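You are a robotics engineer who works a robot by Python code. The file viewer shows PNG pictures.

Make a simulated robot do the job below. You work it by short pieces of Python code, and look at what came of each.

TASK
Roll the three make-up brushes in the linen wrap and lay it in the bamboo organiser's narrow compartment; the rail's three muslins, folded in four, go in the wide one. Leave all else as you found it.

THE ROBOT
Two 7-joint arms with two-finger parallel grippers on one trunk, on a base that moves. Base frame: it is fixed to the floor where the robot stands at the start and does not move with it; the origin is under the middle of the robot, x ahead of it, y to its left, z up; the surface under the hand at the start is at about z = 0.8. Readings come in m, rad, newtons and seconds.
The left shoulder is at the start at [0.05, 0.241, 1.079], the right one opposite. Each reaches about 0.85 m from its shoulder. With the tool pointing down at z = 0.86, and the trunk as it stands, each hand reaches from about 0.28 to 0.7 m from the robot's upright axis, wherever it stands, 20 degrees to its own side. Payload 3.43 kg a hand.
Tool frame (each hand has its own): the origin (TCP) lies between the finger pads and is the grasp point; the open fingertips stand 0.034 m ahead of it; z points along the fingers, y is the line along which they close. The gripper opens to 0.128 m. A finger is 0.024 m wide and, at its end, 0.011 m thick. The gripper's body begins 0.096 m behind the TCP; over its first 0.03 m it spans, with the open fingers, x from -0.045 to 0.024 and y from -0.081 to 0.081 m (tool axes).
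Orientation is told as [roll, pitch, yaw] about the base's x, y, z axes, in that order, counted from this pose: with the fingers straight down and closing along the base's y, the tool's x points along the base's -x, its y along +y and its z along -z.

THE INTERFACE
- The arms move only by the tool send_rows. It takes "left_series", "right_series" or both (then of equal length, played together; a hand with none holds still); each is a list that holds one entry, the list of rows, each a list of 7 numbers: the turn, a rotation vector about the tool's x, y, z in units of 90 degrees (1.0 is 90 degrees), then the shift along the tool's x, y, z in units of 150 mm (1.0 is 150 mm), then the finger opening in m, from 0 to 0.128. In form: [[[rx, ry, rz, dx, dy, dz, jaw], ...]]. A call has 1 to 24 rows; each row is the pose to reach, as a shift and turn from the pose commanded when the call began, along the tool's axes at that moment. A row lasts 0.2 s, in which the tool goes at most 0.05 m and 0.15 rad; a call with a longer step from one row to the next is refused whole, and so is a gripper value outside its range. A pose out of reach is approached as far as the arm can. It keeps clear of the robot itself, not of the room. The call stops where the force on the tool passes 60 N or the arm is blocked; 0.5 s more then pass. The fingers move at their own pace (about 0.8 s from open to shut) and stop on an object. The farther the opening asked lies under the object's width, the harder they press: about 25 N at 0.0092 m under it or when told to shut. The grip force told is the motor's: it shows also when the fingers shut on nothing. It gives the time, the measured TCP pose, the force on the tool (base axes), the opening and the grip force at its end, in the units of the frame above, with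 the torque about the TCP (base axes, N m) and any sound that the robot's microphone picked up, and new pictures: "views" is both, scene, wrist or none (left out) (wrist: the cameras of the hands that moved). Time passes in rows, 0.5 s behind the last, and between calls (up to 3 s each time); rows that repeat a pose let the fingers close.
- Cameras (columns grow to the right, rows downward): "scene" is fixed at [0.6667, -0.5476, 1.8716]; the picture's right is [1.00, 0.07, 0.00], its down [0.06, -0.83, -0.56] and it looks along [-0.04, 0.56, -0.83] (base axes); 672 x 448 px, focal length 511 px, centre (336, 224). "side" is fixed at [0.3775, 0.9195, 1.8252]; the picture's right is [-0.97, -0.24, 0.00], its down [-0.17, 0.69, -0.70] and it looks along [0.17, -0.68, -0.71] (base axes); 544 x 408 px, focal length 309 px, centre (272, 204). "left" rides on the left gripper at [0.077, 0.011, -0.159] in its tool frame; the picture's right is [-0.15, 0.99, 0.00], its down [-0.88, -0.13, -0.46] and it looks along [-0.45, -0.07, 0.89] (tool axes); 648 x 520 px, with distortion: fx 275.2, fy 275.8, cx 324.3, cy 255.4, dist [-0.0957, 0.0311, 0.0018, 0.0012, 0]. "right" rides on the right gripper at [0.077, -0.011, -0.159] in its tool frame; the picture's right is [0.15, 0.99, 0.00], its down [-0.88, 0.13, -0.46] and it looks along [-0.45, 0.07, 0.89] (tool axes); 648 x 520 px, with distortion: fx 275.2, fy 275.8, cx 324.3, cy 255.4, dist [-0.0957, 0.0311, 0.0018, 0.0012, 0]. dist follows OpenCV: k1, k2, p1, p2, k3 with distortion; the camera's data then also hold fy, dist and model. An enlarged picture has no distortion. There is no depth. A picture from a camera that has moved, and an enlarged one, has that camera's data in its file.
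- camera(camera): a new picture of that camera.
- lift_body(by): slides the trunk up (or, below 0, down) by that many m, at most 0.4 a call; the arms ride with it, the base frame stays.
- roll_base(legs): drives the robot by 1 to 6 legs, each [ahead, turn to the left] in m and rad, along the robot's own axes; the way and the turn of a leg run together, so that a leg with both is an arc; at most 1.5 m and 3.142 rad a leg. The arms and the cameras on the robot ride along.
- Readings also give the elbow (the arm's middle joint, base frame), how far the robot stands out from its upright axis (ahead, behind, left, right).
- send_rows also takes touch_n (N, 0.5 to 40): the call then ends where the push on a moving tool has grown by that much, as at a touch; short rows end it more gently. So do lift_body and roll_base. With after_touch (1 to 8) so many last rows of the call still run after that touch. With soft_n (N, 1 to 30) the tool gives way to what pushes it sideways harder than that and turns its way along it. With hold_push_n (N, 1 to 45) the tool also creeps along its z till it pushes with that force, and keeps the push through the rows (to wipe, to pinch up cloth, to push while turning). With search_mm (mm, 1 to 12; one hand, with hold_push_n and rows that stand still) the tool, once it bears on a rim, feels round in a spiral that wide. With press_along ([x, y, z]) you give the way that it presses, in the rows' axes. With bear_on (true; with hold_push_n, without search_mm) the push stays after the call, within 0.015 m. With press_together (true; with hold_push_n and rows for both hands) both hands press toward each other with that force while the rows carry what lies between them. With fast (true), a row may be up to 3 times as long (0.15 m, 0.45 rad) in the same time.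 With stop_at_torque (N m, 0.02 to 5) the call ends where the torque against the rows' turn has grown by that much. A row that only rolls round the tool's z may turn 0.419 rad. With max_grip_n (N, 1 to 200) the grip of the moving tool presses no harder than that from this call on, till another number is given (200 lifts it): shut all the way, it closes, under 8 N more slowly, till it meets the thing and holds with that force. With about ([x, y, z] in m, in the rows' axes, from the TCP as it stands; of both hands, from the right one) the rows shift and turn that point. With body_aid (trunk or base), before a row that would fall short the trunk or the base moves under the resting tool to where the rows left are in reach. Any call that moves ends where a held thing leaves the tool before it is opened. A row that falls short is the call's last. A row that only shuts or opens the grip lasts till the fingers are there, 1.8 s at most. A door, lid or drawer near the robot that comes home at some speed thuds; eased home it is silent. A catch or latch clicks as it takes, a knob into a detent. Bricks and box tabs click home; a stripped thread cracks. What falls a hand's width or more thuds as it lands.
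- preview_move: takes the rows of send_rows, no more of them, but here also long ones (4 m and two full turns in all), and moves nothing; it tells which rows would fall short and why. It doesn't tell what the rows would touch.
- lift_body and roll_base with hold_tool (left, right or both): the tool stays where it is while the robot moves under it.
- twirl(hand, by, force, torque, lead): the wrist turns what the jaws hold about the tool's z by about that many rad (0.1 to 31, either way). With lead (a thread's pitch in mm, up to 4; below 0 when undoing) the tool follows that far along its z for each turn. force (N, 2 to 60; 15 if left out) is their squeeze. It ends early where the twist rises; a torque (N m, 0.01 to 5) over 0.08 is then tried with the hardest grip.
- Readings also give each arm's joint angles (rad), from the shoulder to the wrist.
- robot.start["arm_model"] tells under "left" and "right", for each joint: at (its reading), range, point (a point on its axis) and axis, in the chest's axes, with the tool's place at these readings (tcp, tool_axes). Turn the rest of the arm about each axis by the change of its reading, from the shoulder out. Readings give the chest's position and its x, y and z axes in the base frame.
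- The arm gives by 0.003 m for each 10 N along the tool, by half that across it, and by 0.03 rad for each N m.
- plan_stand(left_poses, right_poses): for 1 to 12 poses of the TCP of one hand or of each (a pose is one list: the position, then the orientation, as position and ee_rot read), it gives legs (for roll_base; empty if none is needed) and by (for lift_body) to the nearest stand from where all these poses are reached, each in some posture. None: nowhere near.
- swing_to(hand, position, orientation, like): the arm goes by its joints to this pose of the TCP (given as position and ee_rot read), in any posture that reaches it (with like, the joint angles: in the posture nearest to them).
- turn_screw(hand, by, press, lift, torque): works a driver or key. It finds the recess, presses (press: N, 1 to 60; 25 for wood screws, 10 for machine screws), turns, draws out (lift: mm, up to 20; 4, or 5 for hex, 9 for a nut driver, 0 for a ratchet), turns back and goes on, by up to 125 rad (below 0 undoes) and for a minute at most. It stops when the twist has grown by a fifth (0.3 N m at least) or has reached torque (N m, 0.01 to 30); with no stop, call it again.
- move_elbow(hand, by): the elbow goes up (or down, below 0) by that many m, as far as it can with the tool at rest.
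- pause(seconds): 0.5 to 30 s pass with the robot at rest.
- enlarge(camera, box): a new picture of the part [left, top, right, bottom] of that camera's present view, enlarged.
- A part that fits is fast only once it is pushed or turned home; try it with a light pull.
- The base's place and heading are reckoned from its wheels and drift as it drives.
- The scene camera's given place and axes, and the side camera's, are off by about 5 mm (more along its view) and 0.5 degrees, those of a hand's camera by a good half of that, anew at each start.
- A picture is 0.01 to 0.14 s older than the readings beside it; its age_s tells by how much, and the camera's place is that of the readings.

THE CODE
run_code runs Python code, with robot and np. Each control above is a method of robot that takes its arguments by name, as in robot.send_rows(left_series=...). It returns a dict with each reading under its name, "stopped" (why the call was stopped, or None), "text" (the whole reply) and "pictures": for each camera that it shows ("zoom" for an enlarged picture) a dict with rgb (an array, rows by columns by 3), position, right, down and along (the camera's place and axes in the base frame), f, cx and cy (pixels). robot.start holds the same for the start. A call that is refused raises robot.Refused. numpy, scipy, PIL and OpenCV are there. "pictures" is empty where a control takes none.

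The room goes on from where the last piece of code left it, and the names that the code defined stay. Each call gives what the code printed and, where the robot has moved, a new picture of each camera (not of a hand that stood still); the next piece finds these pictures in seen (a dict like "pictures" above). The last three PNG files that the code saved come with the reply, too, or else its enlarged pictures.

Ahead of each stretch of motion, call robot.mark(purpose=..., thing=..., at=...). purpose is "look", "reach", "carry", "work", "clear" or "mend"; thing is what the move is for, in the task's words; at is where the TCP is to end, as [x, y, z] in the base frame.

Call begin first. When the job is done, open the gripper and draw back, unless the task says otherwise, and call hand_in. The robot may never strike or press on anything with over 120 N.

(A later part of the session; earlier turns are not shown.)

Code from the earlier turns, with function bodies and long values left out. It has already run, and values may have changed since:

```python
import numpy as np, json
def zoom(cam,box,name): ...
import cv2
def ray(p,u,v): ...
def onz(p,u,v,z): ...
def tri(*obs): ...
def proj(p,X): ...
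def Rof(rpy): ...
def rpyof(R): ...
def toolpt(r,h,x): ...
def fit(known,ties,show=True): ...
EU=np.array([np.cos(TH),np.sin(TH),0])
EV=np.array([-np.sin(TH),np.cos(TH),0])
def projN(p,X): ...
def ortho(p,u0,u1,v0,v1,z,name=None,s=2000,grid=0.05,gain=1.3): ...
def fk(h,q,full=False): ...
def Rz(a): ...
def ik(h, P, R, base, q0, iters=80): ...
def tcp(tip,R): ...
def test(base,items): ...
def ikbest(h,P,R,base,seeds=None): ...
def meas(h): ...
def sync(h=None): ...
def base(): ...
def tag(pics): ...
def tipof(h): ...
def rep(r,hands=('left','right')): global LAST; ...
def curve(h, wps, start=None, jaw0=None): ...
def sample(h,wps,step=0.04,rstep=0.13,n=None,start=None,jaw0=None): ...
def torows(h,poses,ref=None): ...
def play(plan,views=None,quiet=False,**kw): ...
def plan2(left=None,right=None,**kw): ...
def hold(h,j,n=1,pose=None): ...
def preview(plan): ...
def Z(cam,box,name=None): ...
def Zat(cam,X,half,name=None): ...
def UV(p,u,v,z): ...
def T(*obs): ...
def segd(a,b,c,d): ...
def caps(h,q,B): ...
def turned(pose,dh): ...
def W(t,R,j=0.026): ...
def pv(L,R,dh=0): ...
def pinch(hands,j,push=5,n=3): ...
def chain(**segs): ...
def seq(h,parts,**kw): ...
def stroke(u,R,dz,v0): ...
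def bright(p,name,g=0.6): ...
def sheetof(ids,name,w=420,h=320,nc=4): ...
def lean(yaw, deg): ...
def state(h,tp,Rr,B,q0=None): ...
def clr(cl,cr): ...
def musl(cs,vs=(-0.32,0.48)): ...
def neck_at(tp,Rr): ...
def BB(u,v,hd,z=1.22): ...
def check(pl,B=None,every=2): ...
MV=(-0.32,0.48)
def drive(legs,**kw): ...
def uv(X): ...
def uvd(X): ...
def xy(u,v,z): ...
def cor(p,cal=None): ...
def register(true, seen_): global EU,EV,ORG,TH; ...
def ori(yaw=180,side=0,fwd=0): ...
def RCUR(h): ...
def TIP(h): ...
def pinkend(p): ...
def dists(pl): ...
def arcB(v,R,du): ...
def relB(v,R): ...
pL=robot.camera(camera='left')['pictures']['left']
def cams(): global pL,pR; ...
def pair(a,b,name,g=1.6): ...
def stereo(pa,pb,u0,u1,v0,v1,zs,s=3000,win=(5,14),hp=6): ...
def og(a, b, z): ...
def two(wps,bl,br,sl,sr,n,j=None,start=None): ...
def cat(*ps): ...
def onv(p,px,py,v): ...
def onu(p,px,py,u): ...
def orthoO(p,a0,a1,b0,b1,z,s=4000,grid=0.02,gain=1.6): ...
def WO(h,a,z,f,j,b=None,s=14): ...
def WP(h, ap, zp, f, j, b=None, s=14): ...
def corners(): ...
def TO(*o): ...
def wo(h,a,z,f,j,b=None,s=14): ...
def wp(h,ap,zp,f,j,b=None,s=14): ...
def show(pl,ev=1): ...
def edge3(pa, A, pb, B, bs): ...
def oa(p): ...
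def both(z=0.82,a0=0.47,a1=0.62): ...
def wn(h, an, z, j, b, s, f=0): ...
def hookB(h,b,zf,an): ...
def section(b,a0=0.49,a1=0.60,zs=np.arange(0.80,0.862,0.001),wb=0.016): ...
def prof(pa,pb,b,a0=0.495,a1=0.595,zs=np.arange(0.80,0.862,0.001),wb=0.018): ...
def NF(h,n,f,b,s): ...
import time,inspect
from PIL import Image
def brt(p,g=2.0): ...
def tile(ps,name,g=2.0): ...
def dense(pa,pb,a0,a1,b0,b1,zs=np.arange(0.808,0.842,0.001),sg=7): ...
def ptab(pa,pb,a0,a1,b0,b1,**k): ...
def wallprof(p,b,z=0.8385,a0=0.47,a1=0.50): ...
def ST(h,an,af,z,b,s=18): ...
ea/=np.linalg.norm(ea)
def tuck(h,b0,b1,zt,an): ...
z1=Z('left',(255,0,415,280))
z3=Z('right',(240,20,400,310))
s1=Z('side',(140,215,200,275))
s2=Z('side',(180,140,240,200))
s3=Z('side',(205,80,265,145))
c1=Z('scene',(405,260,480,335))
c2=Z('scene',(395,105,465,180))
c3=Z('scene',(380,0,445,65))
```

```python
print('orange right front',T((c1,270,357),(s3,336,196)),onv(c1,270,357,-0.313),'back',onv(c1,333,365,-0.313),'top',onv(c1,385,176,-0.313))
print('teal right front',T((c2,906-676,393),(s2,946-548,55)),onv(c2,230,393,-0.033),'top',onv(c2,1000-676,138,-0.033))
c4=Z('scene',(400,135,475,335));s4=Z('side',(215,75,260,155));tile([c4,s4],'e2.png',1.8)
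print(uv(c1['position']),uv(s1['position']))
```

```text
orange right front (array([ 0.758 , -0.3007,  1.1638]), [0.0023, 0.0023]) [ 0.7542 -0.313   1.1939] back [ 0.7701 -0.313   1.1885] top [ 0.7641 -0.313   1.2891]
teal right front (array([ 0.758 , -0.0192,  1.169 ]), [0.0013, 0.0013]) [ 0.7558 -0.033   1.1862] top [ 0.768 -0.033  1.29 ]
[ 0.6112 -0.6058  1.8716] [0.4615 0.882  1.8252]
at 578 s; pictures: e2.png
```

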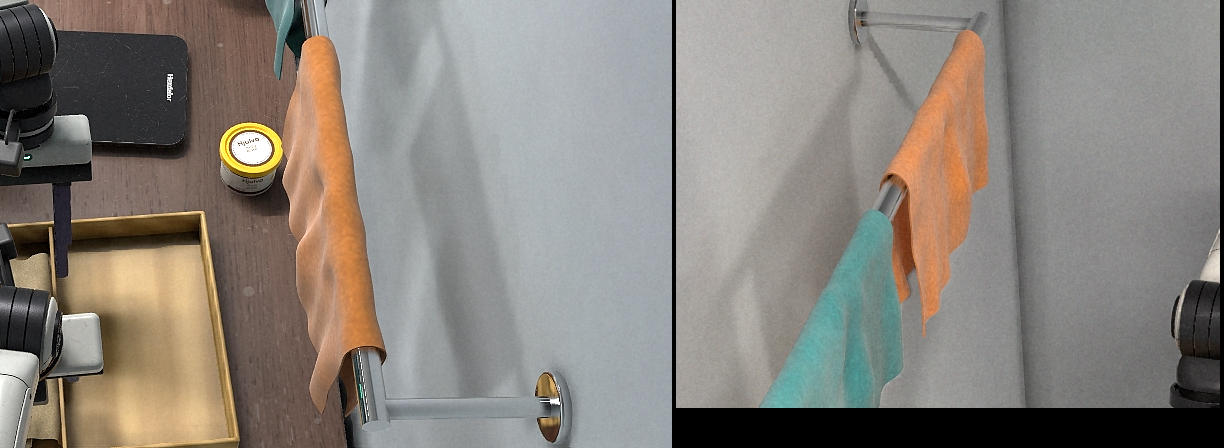

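```python
def LP(an,z,b,s=4): return W(*ST('left',an,an+0.058,z,b,s))
pll=sample('left',[ST('left',0.518,0.576,0.850,0.025,10),ST('left',0.518,0.576,0.838,-0.008,5),ST('left',0.518,0.576,0.822,-0.012,4)],n=8)
pll+=[LP(0.518,0.813,-0.012),LP(0.518,0.8088,-0.012),LP(0.5205,0.8086,-0.012),LP(0.5235,0.8086,-0.012),LP(0.5215,0.810,-0.012),LP(0.5185,0.818,-0.010),LP(0.518,0.828,0.0),LP(0.518,0.830,0.016),LP(0.518,0.826,0.029),LP(0.518,0.815,0.032),LP(0.518,0.8088,0.032),LP(0.5205,0.8086,0.032),LP(0.5235,0.8086,0.032),LP(0.5215,0.810,0.032),LP(0.5185,0.818,0.032),LP(0.518,0.835,0.036,6),LP(0.520,0.858,0.043,9),LP(0.522,0.872,0.048,11)]
pr=sample('right',[((0.555,-0.20,0.90),ori(-87,-18,6),0.055),((0.56,-0.27,0.98),ori(-88,-17,14),0.05)],n=8)
pl={'left':pll,'right':pr};check(pl,every=1);show({'left':pll})
```

```text
N 26 clr 0.038 musl 0.137 0.130 err 0.000 0.000 margin 0.48 0.17 {'left': [1.38, 0.69, -1.63, 2.01, -1.73, 1.28, -0.19], 'right': [1.48, 1.12, -1.43, 2.34, -1.7, 1.29, -0.31]}
left (0.547 0.058 0.855|0.056) (0.547 0.045 0.854|0.057) (0.547 0.032 0.852|0.058) (0.547 0.019 0.849|0.058) (0.547 0.006 0.846|0.058) (0.547 -0.006 0.840|0.058) (0.547 -0.011 0.828|0.058) (0.547 -0.012 0.822|0.058) (0.547 -0.012 0.813|0.058) (0.547 -0.012 0.809|0.058) (0.549 -0.012 0.809|0.058) (0.552 -0.012 0.809|0.058) (0.550 -0.012 0.810|0.058) (0.547 -0.010 0.818|0.058) (0.547 0.000 0.828|0.058) (0.547 0.016 0.830|0.058) (0.547 0.029 0.826|0.058) (0.547 0.032 0.815|0.058) (0.547 0.032 0.809|0.058) (0.549 0.032 0.809|0.058) (0.552 0.032 0.809|0.058) (0.550 0.032 0.810|0.058) (0.547 0.032 0.818|0.058) (0.547 0.036 0.835|0.058) (0.549 0.043 0.858|0.058) (0.551 0.048 0.872|0.058)
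at 578 s; pictures: none, as the robot has not moved
```

```python
pl['left']=[(P+ea*0.0017,R,j) for P,R,j in pll]
robot.mark(purpose='work',thing='linen wrap',at=[float(x) for x in pl['left'][22][0]])
r=play(pl);cams()
z1=Z('left',(255,20,415,280));z3=Z('scene',(265,225,345,345));tile([z1,z3],'e1.png')
Image.fromarray(np.vstack([orthoO(pL,0.47,0.59,-0.14,0.14,0.815,gain=1.9),orthoO(z3,0.47,0.59,-0.14,0.14,0.815,gain=1.9)])).save('b.png')
```

```text
t 581.1 stopped None
   ["left joints allow a turn about the tool's z of: [2.967, -3.491]", "right joints allow a turn about the tool's z of: [3.316, -2.618]"]
t 584.2 stopped None
  left tip [ 0.5493 -0.0218  0.871 ] rot [  1.   11.  100.2] F [0.1, -0.4, 1.7] w 0.0578 g 0.1 q [ 1.33  0.69 -1.58  2.   -1.75  1.32 -0.2 ]
  right tip [ 0.5606 -0.2706  0.9779] rot [ 15.1  16.6 -82.8] F [1.7, -1.4, -1.6] w 0.0518 g 0.1 q [ 1.56  1.13 -1.52  2.35 -1.71  1.24 -0.29]
   ["left joints allow a turn about the tool's z of: [2.793, -3.491]", "right joints allow a turn about the tool's z of: [3.316, -2.618]"]
at 584 s; pictures: scene, right, left, side, e1.png, b.png
```

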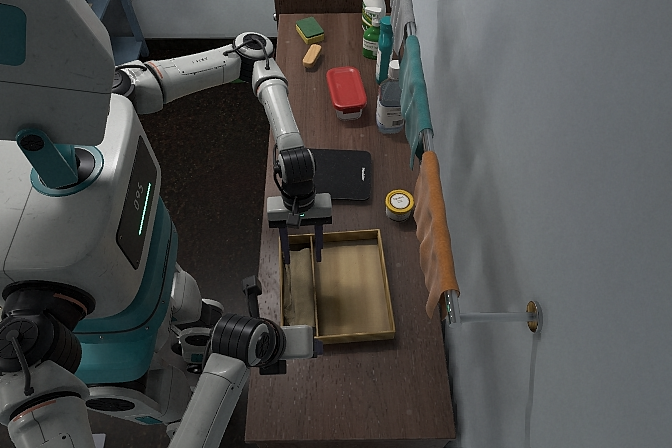

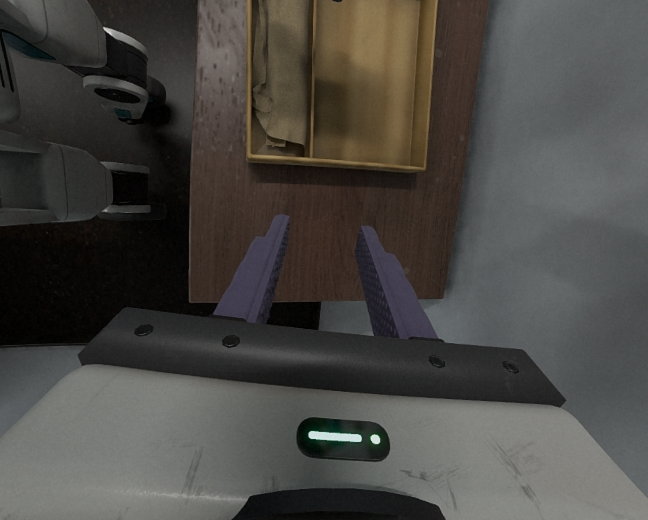

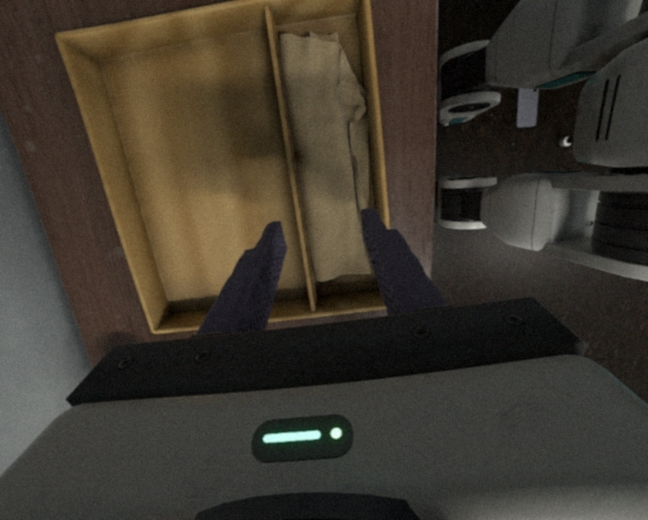

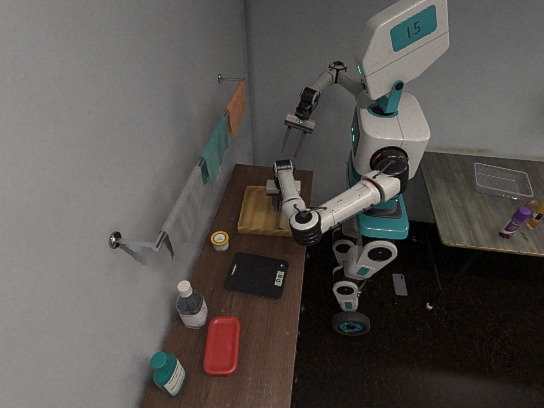

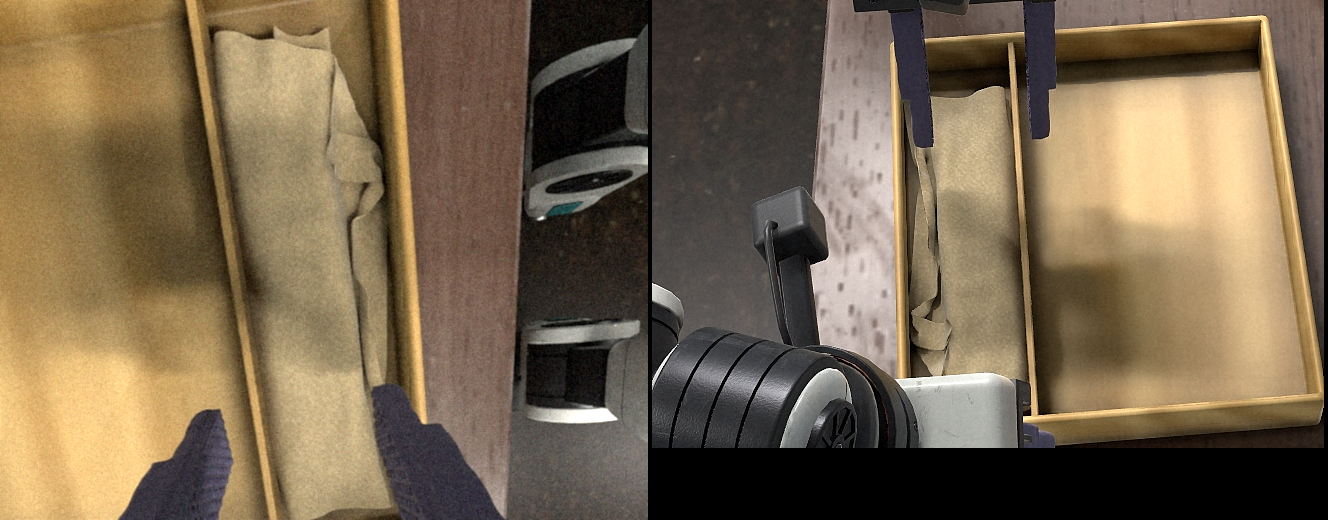

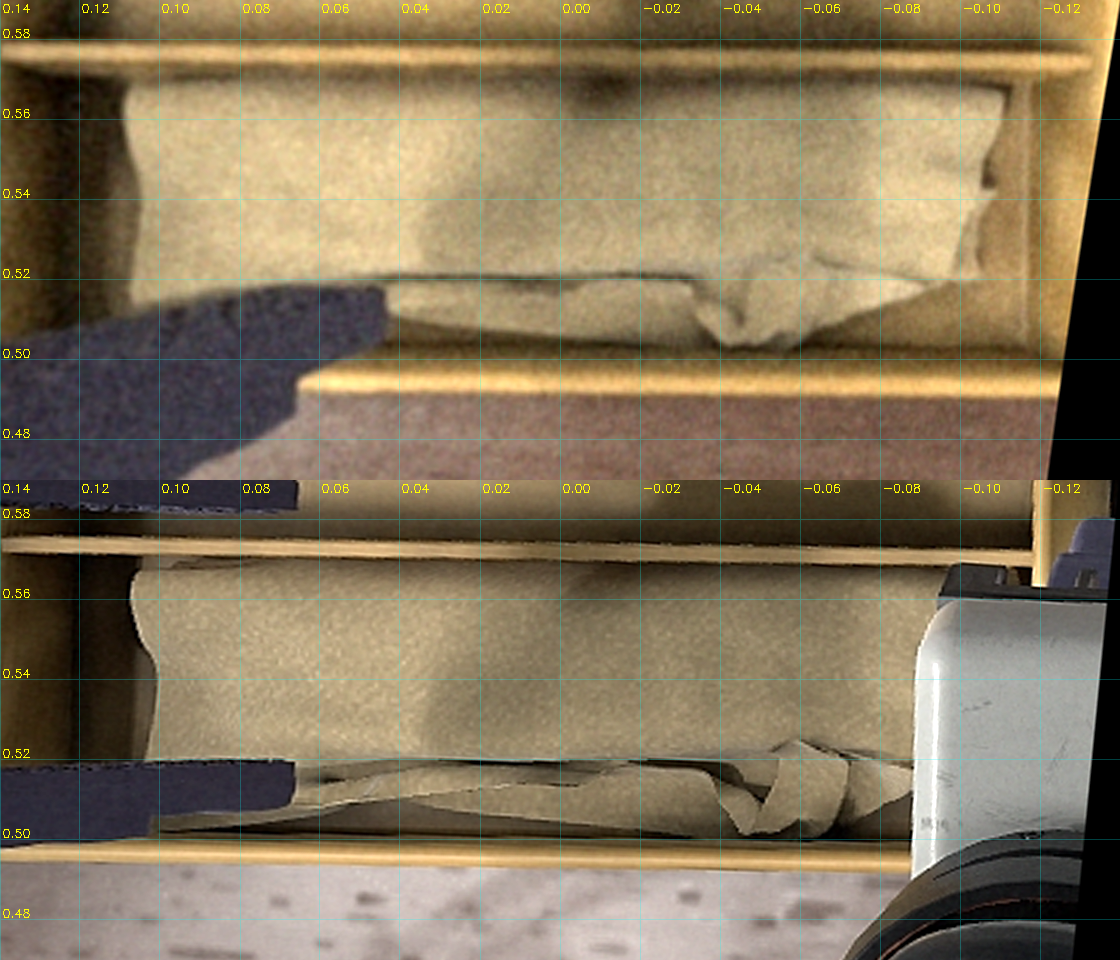

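```python
UB,ZB=0.766,1.2785
def G(h,s,f,dy=0): return ori(90+dy,s,f) if h=='left' else ori(-90+dy,-s,f)
def bar(h,v,depth,s,f,j,du=0,dz=0):
    R=G(h,s,f);d=np.array([R[:,2]@EU,R[:,2]@EV,R[2,2]]);return (tuple(np.array([UB+du,v,ZB+dz])+d*depth),R,j)
vc=-0.1965
for s,f in ((8,40),(15,40),(8,35),(12,45)):
    wl=[((0.62,-0.05,0.97),G('left',s,15),0.05),((0.68,vc+0.10,1.15),G('left',s,28),0.045),((0.695,vc+0.10,1.28),G('left',s,f-3),0.042),bar('left',vc+0.095,-0.045,s,f,0.042)]
    wr=[((0.63,-0.28,1.04),G('right',s+4,20),0.05),((0.68,vc-0.10,1.16),G('right',s,28),0.045),((0.695,vc-0.10,1.28),G('right',s,f-3),0.042),bar('right',vc-0.095,-0.045,s,f,0.042)]
    pl=plan2(wl,wr);print(s,f,end=' ');check(pl,every=1)
    check({'left':[W(*bar('left',vc+0.095,0.004,s,f,0.04))],'right':[W(*bar('right',vc-0.095,0.004,s,f,0.04))]})
```

```text
8 40 N 14 clr 0.031 musl 0.002 0.001 err 0.000 0.000 margin 0.52 0.21 {'left': [2.27, 0.25, -1.57, 1.35, -1.51, 1.46, -0.4], 'right': [2.26, 0.73, -1.53, 1.6, -1.53, 1.53, -0.6]}
N 1 clr 0.020 musl -0.014 -0.014 err 0.000 0.000 margin 0.60 0.55 {'left': [2.18, 0.23, -1.59, 1.32, -1.59, 1.4, -0.41], 'right': [2.16, 0.72, -1.54, 1.59, -1.6, 1.45, -0.6]}
15 40 N 14 clr 0.076 musl 0.001 0.001 err 0.000 0.000 margin 0.50 0.21 {'left': [2.23, 0.34, -1.52, 1.43, -1.53, 1.41, -0.34], 'right': [2.2, 0.8, -1.47, 1.62, -1.5, 1.48, -0.57]}
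N 1 clr 0.061 musl -0.014 -0.014 err 0.000 0.000 margin 0.66 0.60 {'left': [2.14, 0.3, -1.54, 1.39, -1.6, 1.34, -0.35], 'right': [2.1, 0.78, -1.48, 1.61, -1.58, 1.4, -0.57]}
8 35 N 14 clr 0.034 musl 0.002 0.001 err 0.000 0.000 margin 0.50 0.21 {'left': [2.28, 0.2, -1.58, 1.2, -1.42, 1.5, -0.51], 'right': [2.28, 0.67, -1.57, 1.46, -1.44, 1.57, -0.68]}
N 1 clr 0.023 musl -0.014 -0.014 err 0.000 0.000 margin 0.56 0.51 {'left': [2.19, 0.18, -1.59, 1.2, -1.49, 1.44, -0.51], 'right': [2.18, 0.67, -1.57, 1.47, -1.51, 1.49, -0.67]}
12 45 N 14 clr 0.053 musl -0.001 -0.001 err 0.000 0.000 margin 0.51 0.21 {'left': [2.24, 0.33, -1.54, 1.52, -1.62, 1.4, -0.26], 'right': [2.2, 0.82, -1.47, 1.74, -1.61, 1.47, -0.5]}
N 1 clr 0.039 musl -0.014 -0.014 err 0.000 0.000 margin 0.66 0.61 {'left': [2.16, 0.3, -1.57, 1.47, -1.7, 1.34, -0.27], 'right': [2.11, 0.79, -1.49, 1.7, -1.69, 1.39, -0.5]}
at 584 s; pictures: none, as the robot has not moved
```

```python
s,f=10,42
wl=[((0.62,-0.05,0.97),G('left',s,15),0.05),((0.675,vc+0.10,1.15),G('left',s,28),0.045),((0.695,vc+0.10,1.28),G('left',s,f-3),0.042),bar('left',vc+0.095,-0.04,s,f,0.042)]
wr=[((0.63,-0.28,1.04),G('right',s+4,20),0.05),((0.675,vc-0.10,1.16),G('right',s,28),0.045),((0.695,vc-0.10,1.28),G('right',s,f-3),0.042),bar('right',vc-0.095,-0.04,s,f,0.042)]
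pl=plan2(wl,wr);check(pl,every=1);print(preview(pl))
robot.mark(purpose='reach',thing='orange muslin',at=[float(x) for x in pl['right'][-1][0]])
r=play(pl);cams()
```

```text
N 14 clr 0.042 musl -0.003 -0.003 err 0.000 0.000 margin 0.52 0.21 {'left': [2.25, 0.29, -1.56, 1.42, -1.56, 1.43, -0.34], 'right': [2.22, 0.77, -1.5, 1.66, -1.57, 1.49, -0.55]}
every row is in reach
None
t 587.7 stopped None
  left tip [ 0.7395 -0.0958  1.3069] rot [-42.1  10.1  95.5] F [1.2, -1.1, 0.0] w 0.0409 g 0.2 q [ 2.07  0.26 -1.3   1.43 -1.77  1.61 -0.35]
  right tip [ 0.7377 -0.2989  1.307 ] rot [ 42.3  10.  -84.9] F [2.9, -2.3, -1.1] w 0.0418 g 0.0 q [ 2.1   0.76 -1.33  1.67 -1.65  1.59 -0.55]
   ["left joints allow a turn about the tool's z of: [2.618, -3.491]", "right joints allow a turn about the tool's z of: [3.491, -2.443]"]
at 588 s; pictures: scene, right, left, side
```

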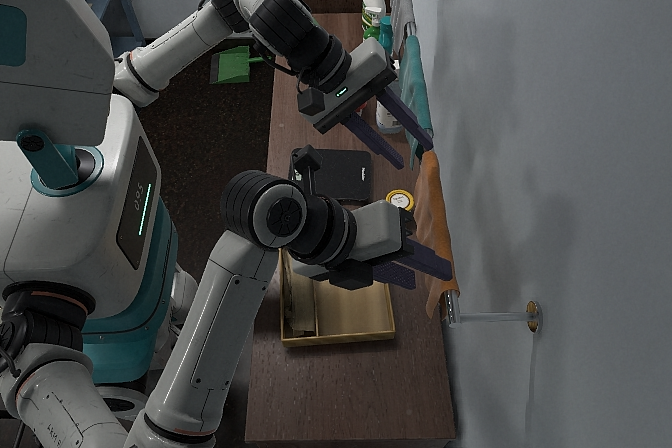

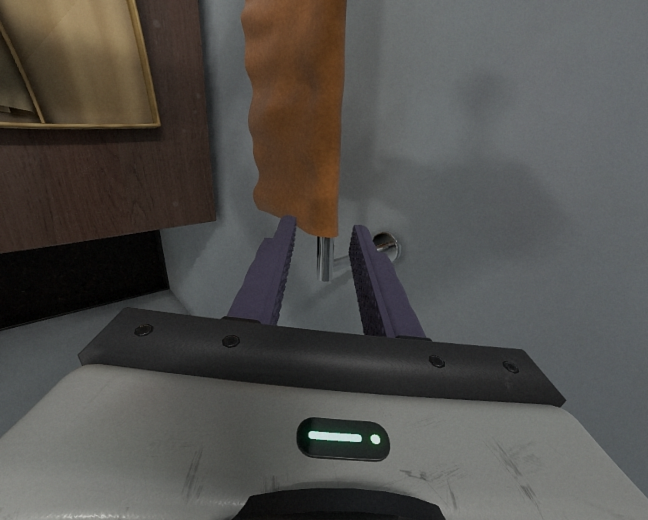

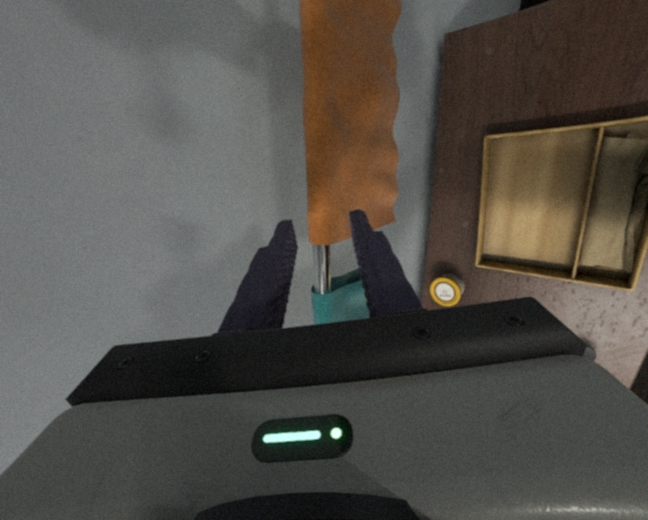

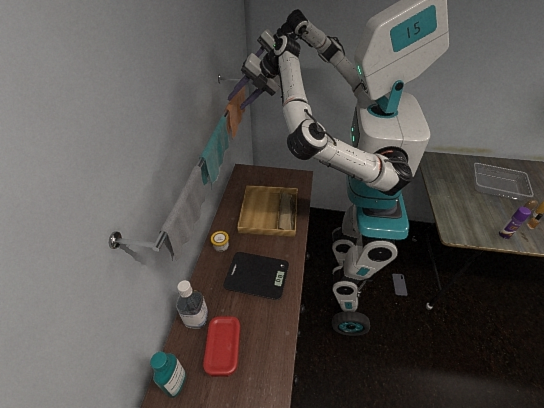

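```python
zl=Z('left',(275,200,385,305));zr=Z('right',(275,195,385,300));tile([zl,zr],'e1.png',1.7)
def mark_line(p,pts,col=(0,255,255)):
    im=brt(p,1.7).copy()
    for X in pts:
        m=projN(cor(p),np.array([xy(*X)]))[0];cv2.circle(im,(int(m[0]),int(m[1])),2,col,-1)
    return im
pts=[(UB,v,ZB) for v in np.arange(-0.36,0.0,0.01)]
Image.fromarray(np.hstack([mark_line(zl,pts),mark_line(zr,pts)])).save('e1.png')
```

```text
at 588 s; pictures: e1.png
```

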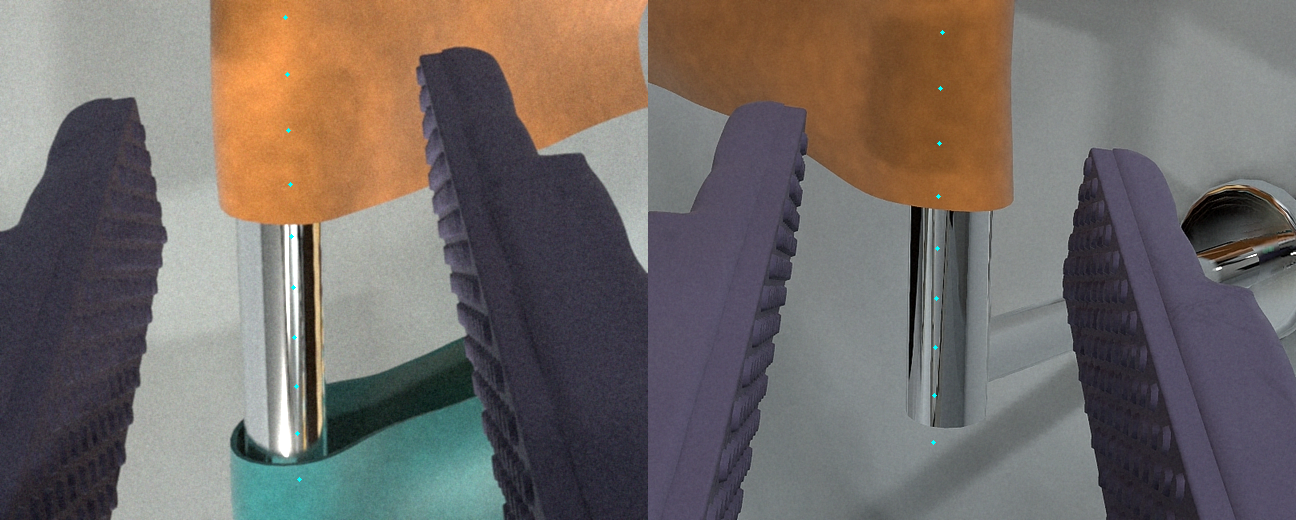

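```python
UB,ZB=0.7676,1.280
def onbar(p,x,y,r=0.011):
    a=UV(p,x,y,1.35);b=UV(p,x,y,1.25);ts=np.linspace(0,1,1001);P=a+np.outer(ts,b-a);d=np.hypot(P[:,0]-UB,P[:,2]-ZB)
    i=np.argmax(d<=max(r,d.min()+1e-6));return P[i].round(4),d.min().round(4)
print('orange left end',onbar(zl,280,223),'teal right end',onbar(zl,282,464),'orange right end',onbar(zr,950-648,208))
print(onbar(zl,279.5,237),onbar(zr,950.5-648,230))
im=corners();Image.fromarray(np.vstack([orthoO(pL,0.48,0.76,-0.15,0.15,0.8395,s=2600,gain=1.9)])).save('b.png')
```

```text
orange left end (array([ 0.76  , -0.0761,  1.2878]), np.float64(0.0001)) teal right end (array([ 0.7608, -0.0292,  1.2885]), np.float64(0.0011)) orange right end (array([ 0.76  , -0.309 ,  1.2878]), np.float64(0.0))
(array([ 0.7601, -0.0736,  1.2879]), np.float64(0.0001)) (array([ 0.7601, -0.3131,  1.288 ]), np.float64(0.0002))
at 588 s; pictures: b.png
```

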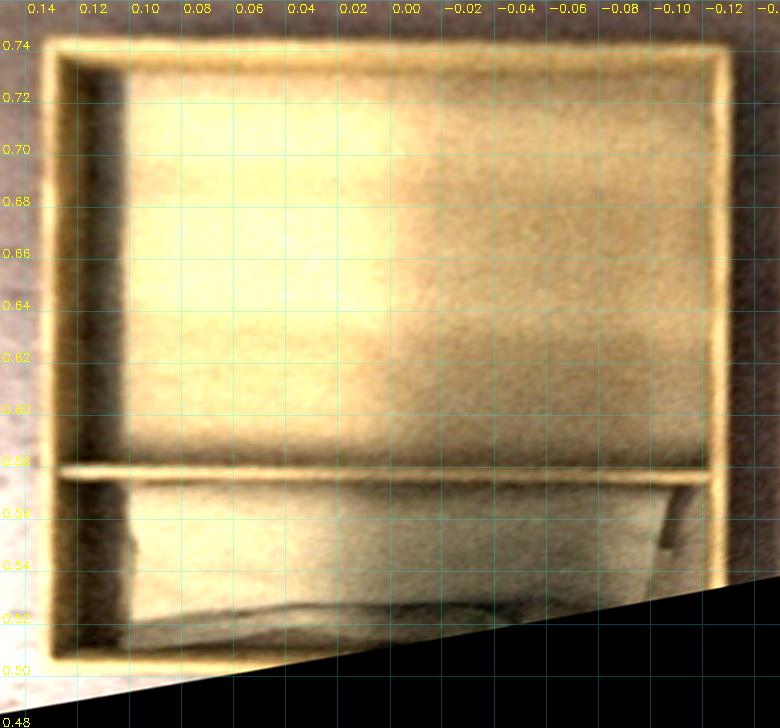

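```python
def railgrip(vc,s,f,name,half=0.094,dep=0.002):
    V={'left':vc+half,'right':vc-half}
    pl={h:sample(h,[bar(h,V[h],-0.02,s,f,0.038),bar(h,V[h],dep,s,f,0.034)],n=4)+[W(*bar(h,V[h],dep,s,f,0.0))] for h in V}
    robot.mark(purpose='reach',thing=name,at=[float(x) for x in pl['right'][-1][0]])
    r=play(pl);return V
V=railgrip(-0.1925,10,42,'orange muslin')
cams();zl=Z('left',(275,190,385,305));zr=Z('right',(275,185,385,300));tile([zl,zr],'e1.png',1.7)
```

```text
t 589.5 stopped None
  left tip [ 0.7696 -0.0985  1.2779] rot [-42.1   9.6  95. ] F [1.2, -0.1, 2.0] w 0.0202 g 25.1 q [ 2.01  0.25 -1.34  1.38 -1.82  1.54 -0.4 ]
  right tip [ 0.7682 -0.2884  1.2782] rot [ 42.4   9.5 -84.5] F [5.9, -2.2, 1.0] w 0.0202 g 25.8 q [ 2.03  0.73 -1.36  1.64 -1.72  1.52 -0.56]
   ["left joints allow a turn about the tool's z of: [2.618, -3.491]", "right joints allow a turn about the tool's z of: [3.491, -2.443]"]
at 591 s; pictures: scene, right, left, side, e1.png
```

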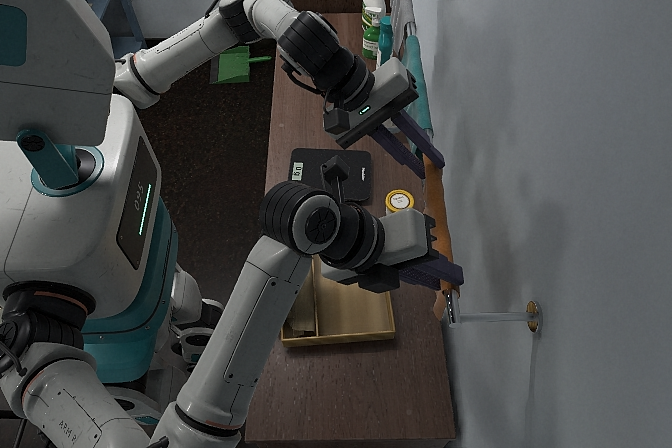

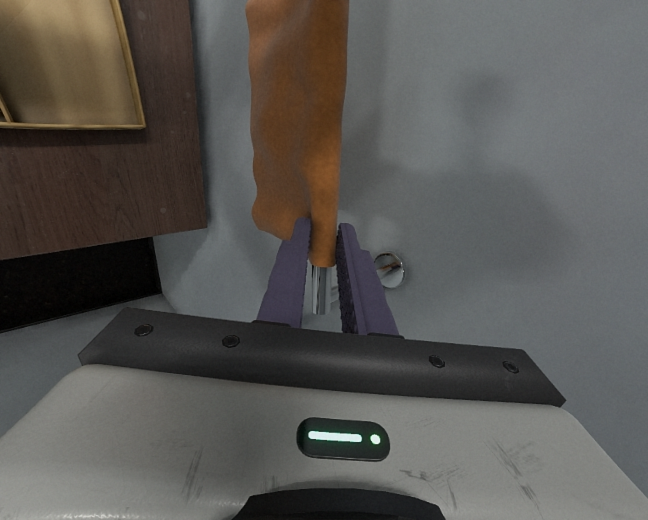

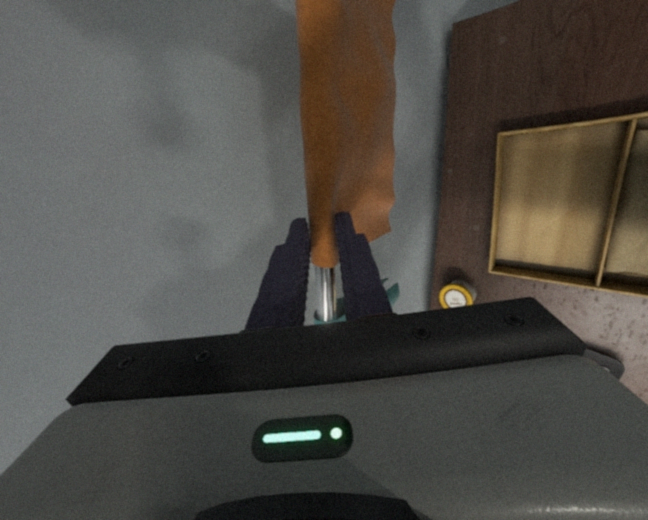

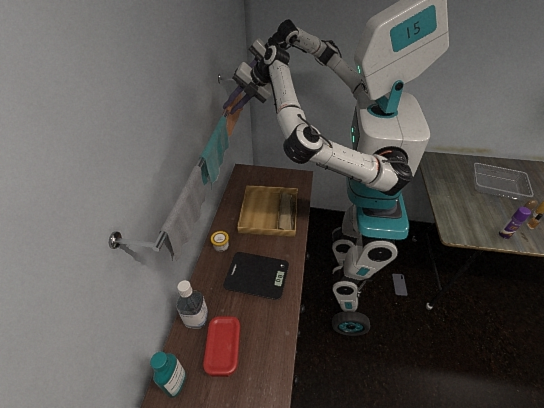

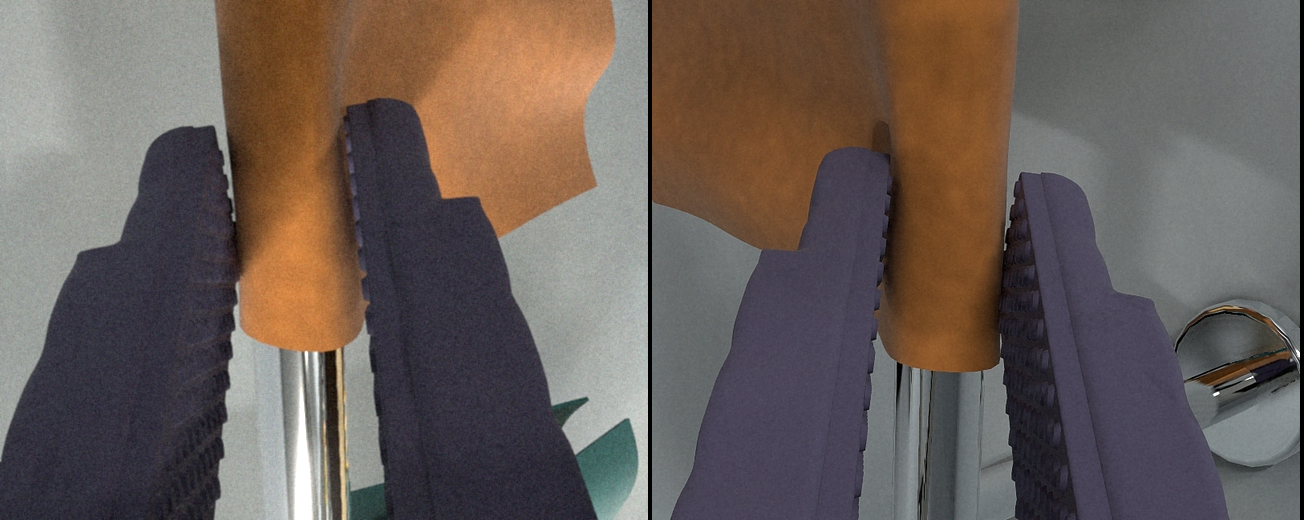

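```python
robot.mark(purpose='carry',thing='orange muslin',at=[float(x) for x in W(*bar('right',V['right'],-0.017,10,42,0))[0]])
pl={h:[W(*bar(h,V[h],d,10,42,0.0)) for d in (0.0,-0.002,-0.004,-0.006,-0.008,-0.010,-0.012,-0.0145,-0.017)] for h in V}
r=play(pl)
cams();zl=Z('left',(275,170,385,305));zr=Z('right',(275,165,385,300));tile([zl,zr],'e1.png',1.7)
```

```text
t 593.3 stopped None
  left tip [ 0.7567 -0.0957  1.2911] rot [-42.   10.1  95.6] F [1.5, -0.6, 2.1] w 0.0025 g 25.4 q [ 2.04  0.26 -1.32  1.4  -1.8   1.57 -0.37]
  right tip [ 0.7554 -0.2904  1.2917] rot [ 42.3  10.  -85.1] F [2.6, -2.0, -0.6] w 0.0028 g 25.0 q [ 2.06  0.74 -1.34  1.65 -1.69  1.55 -0.55]
   ["left joints allow a turn about the tool's z of: [2.618, -3.665]", "right joints allow a turn about the tool's z of: [3.491, -2.443]"]
at 595 s; pictures: scene, right, left, side, e1.png
```

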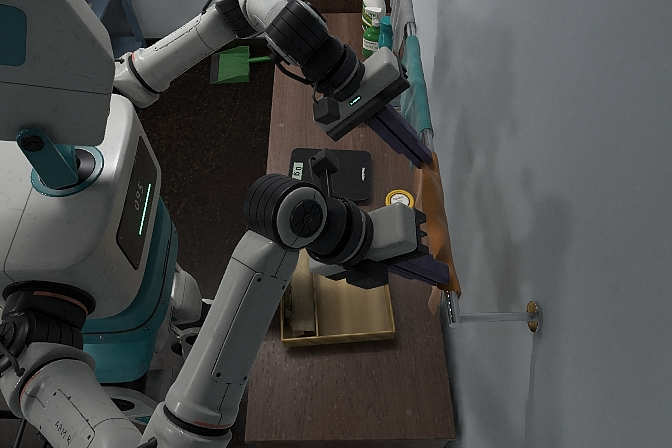

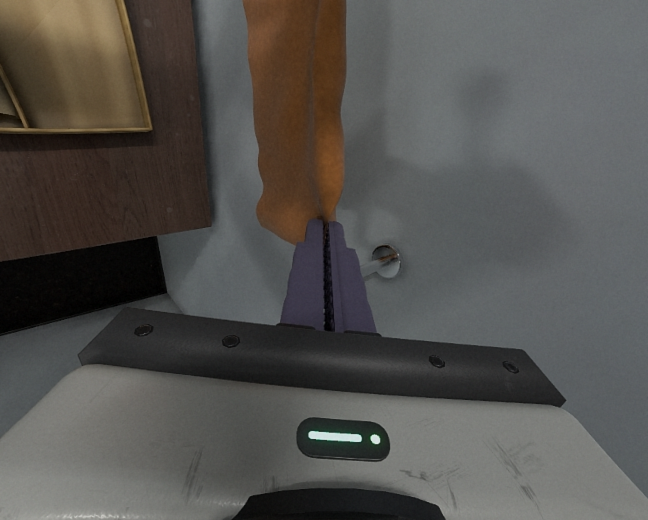

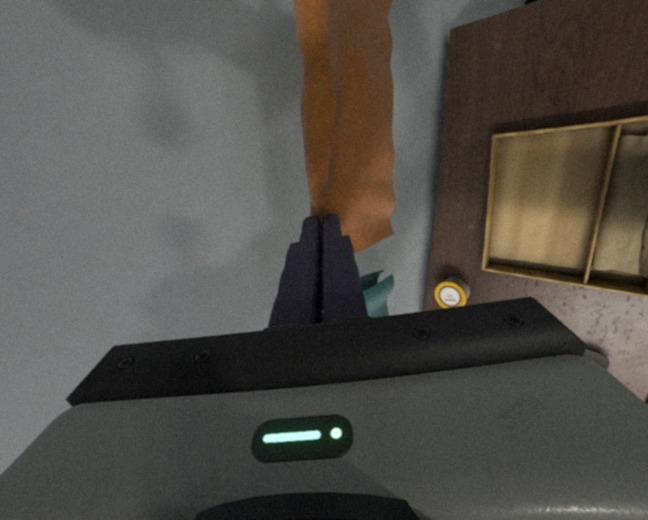

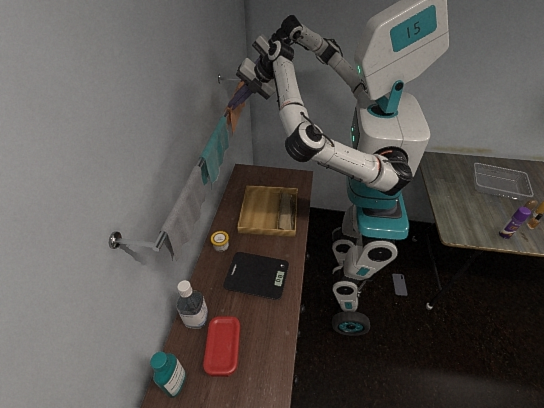

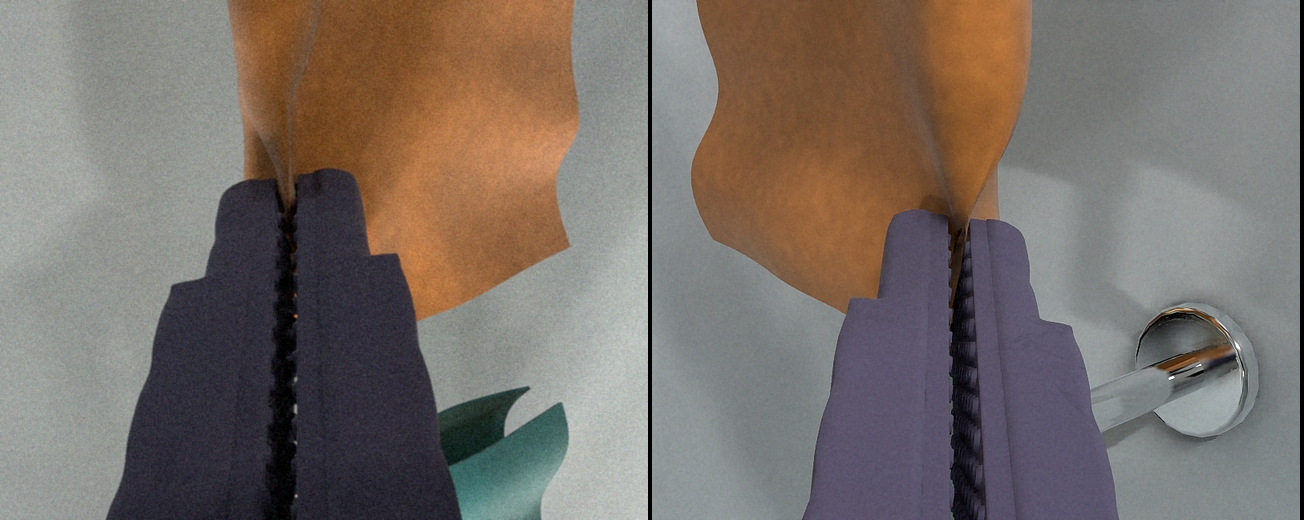

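```python
def hp(h,a,z,f,j,bc=0.0015,half=0.097,s=10): return wo(h,a,z,f,j,bc+(half if h=='left' else -half),s)
def offrail(vc,half=0.097,bc=0.0015,f0=42):
    o={}
    for h,sg in (('left',1),('right',-1)):
        v=vc+sg*half;vt=og(0.68,bc+sg*half,0)[1]
        o[h]=[((0.738,v,1.325),G(h,10,f0),0.0),((0.705,v,1.378),G(h,10,f0),0.0),((0.672,v*0.9+vt*0.1,1.362),G(h,10,f0-2),0.0),((0.662,v*0.6+vt*0.4,1.24),G(h,10,f0-8,2),0.0),((0.675,v*0.15+vt*0.85,1.07),G(h,10,28,4),0.0),hp(h,0.712,0.955,24,0.0,bc,half)]
    return o
o=offrail(-0.1925);pl=plan2(o['left'],o['right'],step=0.028);check(pl,every=1);preview(pl)
print(np.round([np.linalg.norm(a[0]+0.034*a[1][:,2]-b[0]-0.034*b[1][:,2]) for a,b in zip(pl['left'],pl['right'])],3))
robot.mark(purpose='carry',thing='orange muslin',at=[float(x) for x in pl['right'][-1][0]])
r=play(pl);cams()
c1=Z('scene',(270,170,440,370));s1=Z('side',(215,130,325,260));tile([c1,s1],'e1.png',1.6)
```

```text
N 22 clr 0.035 musl -0.003 -0.003 err 0.000 0.000 margin 0.45 0.38 {'left': [1.51, 0.8, -1.57, 1.9, -1.93, 1.21, -0.32], 'right': [1.61, 0.48, -1.68, 1.75, -1.94, 1.21, -0.23]}
every row is in reach
[0.193 0.194 0.194 0.194 0.194 0.193 0.193 0.193 0.193 0.193 0.193 0.193
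 0.193 0.192 0.192 0.192 0.193 0.193 0.193 0.193 0.194 0.194]
t 599.9 stopped None
  left tip [0.7042 0.0418 0.9532] rot [-23.2  11.9  99.8] F [0.9, 0.2, 1.0] w 0.0025 g 24.6 q [ 1.44  0.79 -1.49  1.89 -1.96  1.25 -0.34]
  right tip [ 0.7203 -0.1528  0.9545] rot [ 24.9   8.2 -80.8] F [1.4, -1.3, -1.5] w 0.0026 g 25.0 q [ 1.58  0.49 -1.66  1.75 -1.96  1.23 -0.23]
   ["left joints allow a turn about the tool's z of: [2.793, -4.014]", "right joints allow a turn about the tool's z of: [3.84, -2.793]"]
at 601 s; pictures: scene, right, left, side, e1.png
```

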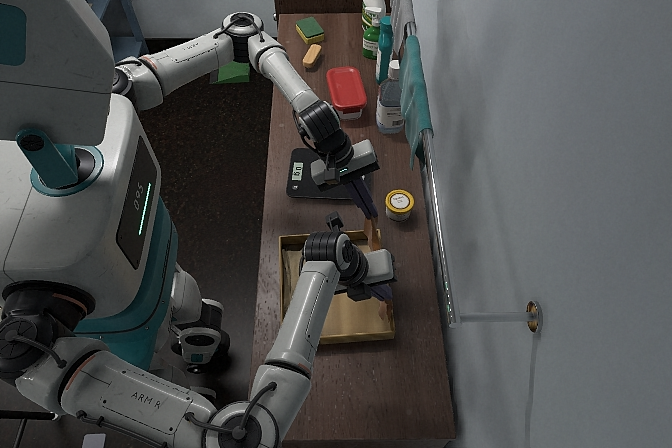

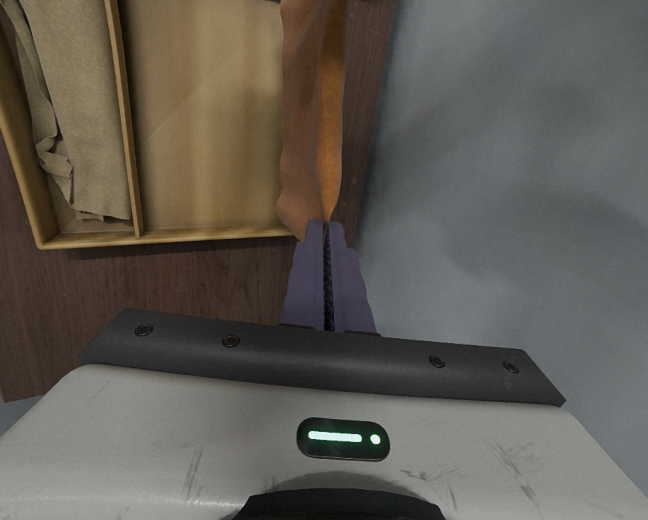

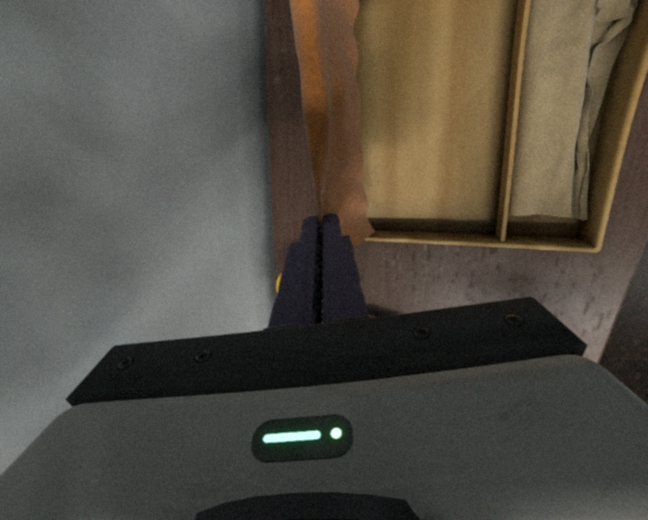

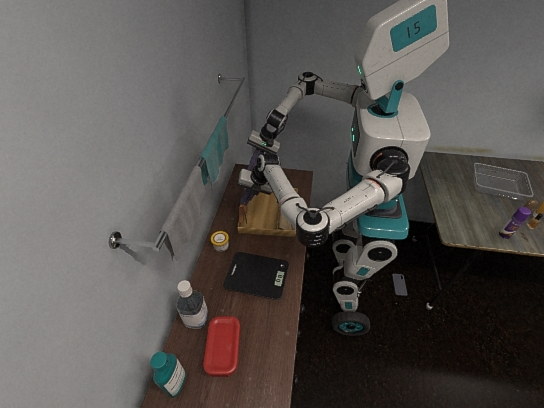

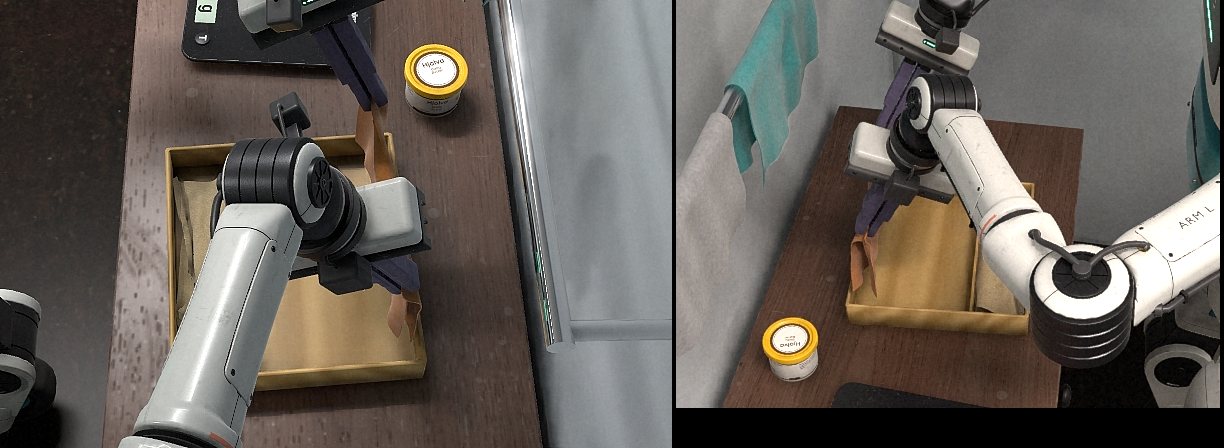

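```python
c1=Z('scene',(355,280,415,345));s1=Z('side',(225,185,275,240));tile([c1,s1],'e1.png',1.8)
zl=Z('left',(270,0,400,260));zr=Z('right',(250,0,380,260));tile([zl,zr],'e2.png',1.8)
```

```text
at 601 s; pictures: e1.png, e2.png
```

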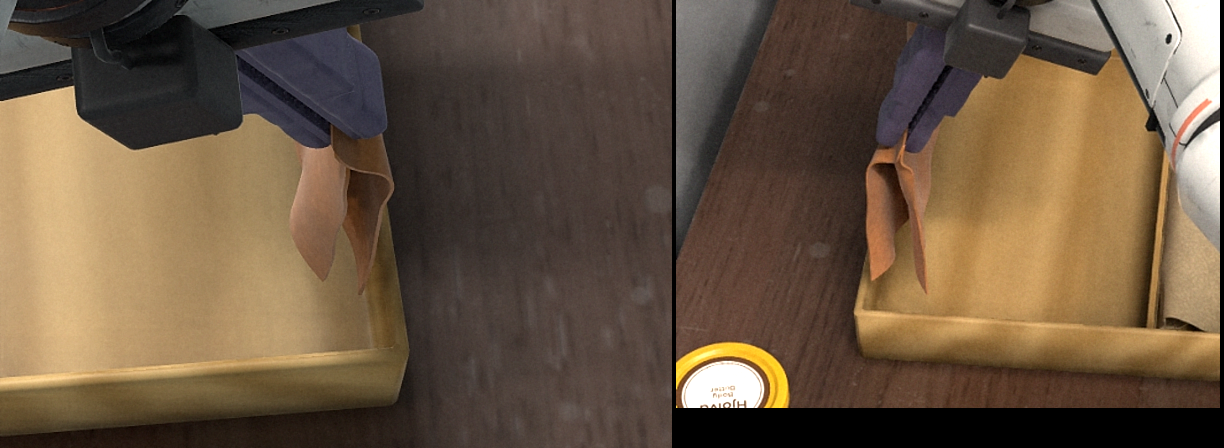

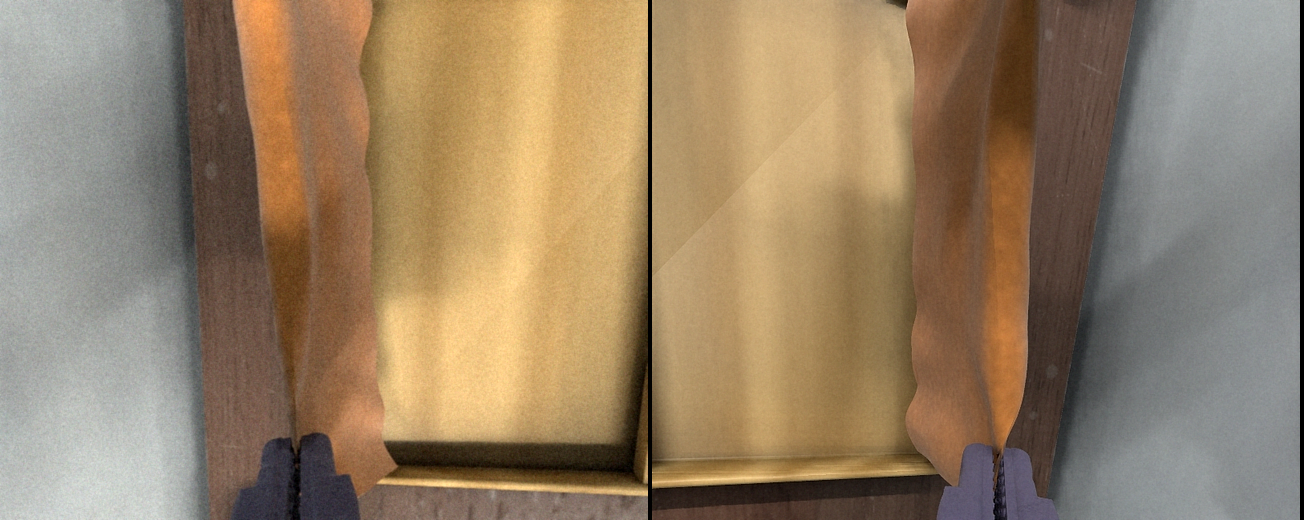

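```python
print('left front',TO((s1,250,293),(zl,396,465)))
def onb(p,x,y,b):
    a=np.array(oa(UV(p,x,y,0.8)));c=np.array(oa(UV(p,x,y,1.0)));t=(b-a[1])/(c[1]-a[1]);return (a+t*(c-a)).round(4)
for b in (0.115,0.125): print('left back',onb(s1,198,280,b),'front',onb(s1,250,293,b))
for b in (-0.11,-0.12): print('right front',onb(c1,325,280,b),'back',onb(c1,362,292,b))
print('rim far right',oa(UV(c1,400,345,0.8395)),'rim far left',oa(UV(s1,182,313,0.8395)))
```

```text
left front (array([0.7013, 0.12  , 0.848 ]), array([0.0005, 0.0005]))
left back [0.7309 0.115  0.851 ] front [0.7019 0.115  0.8421]
left back [0.7285 0.125  0.8625] front [0.6998 0.125  0.8538]
right front [ 0.7133 -0.11    0.8486] back [ 0.726  -0.11    0.8365]
right front [ 0.7101 -0.12    0.8727] back [ 0.7224 -0.12    0.8608]
rim far right (0.7345, -0.1297, 0.8395) rim far left (0.7386, 0.1303, 0.8395)
at 601 s; pictures: none, as the robot has not moved
```

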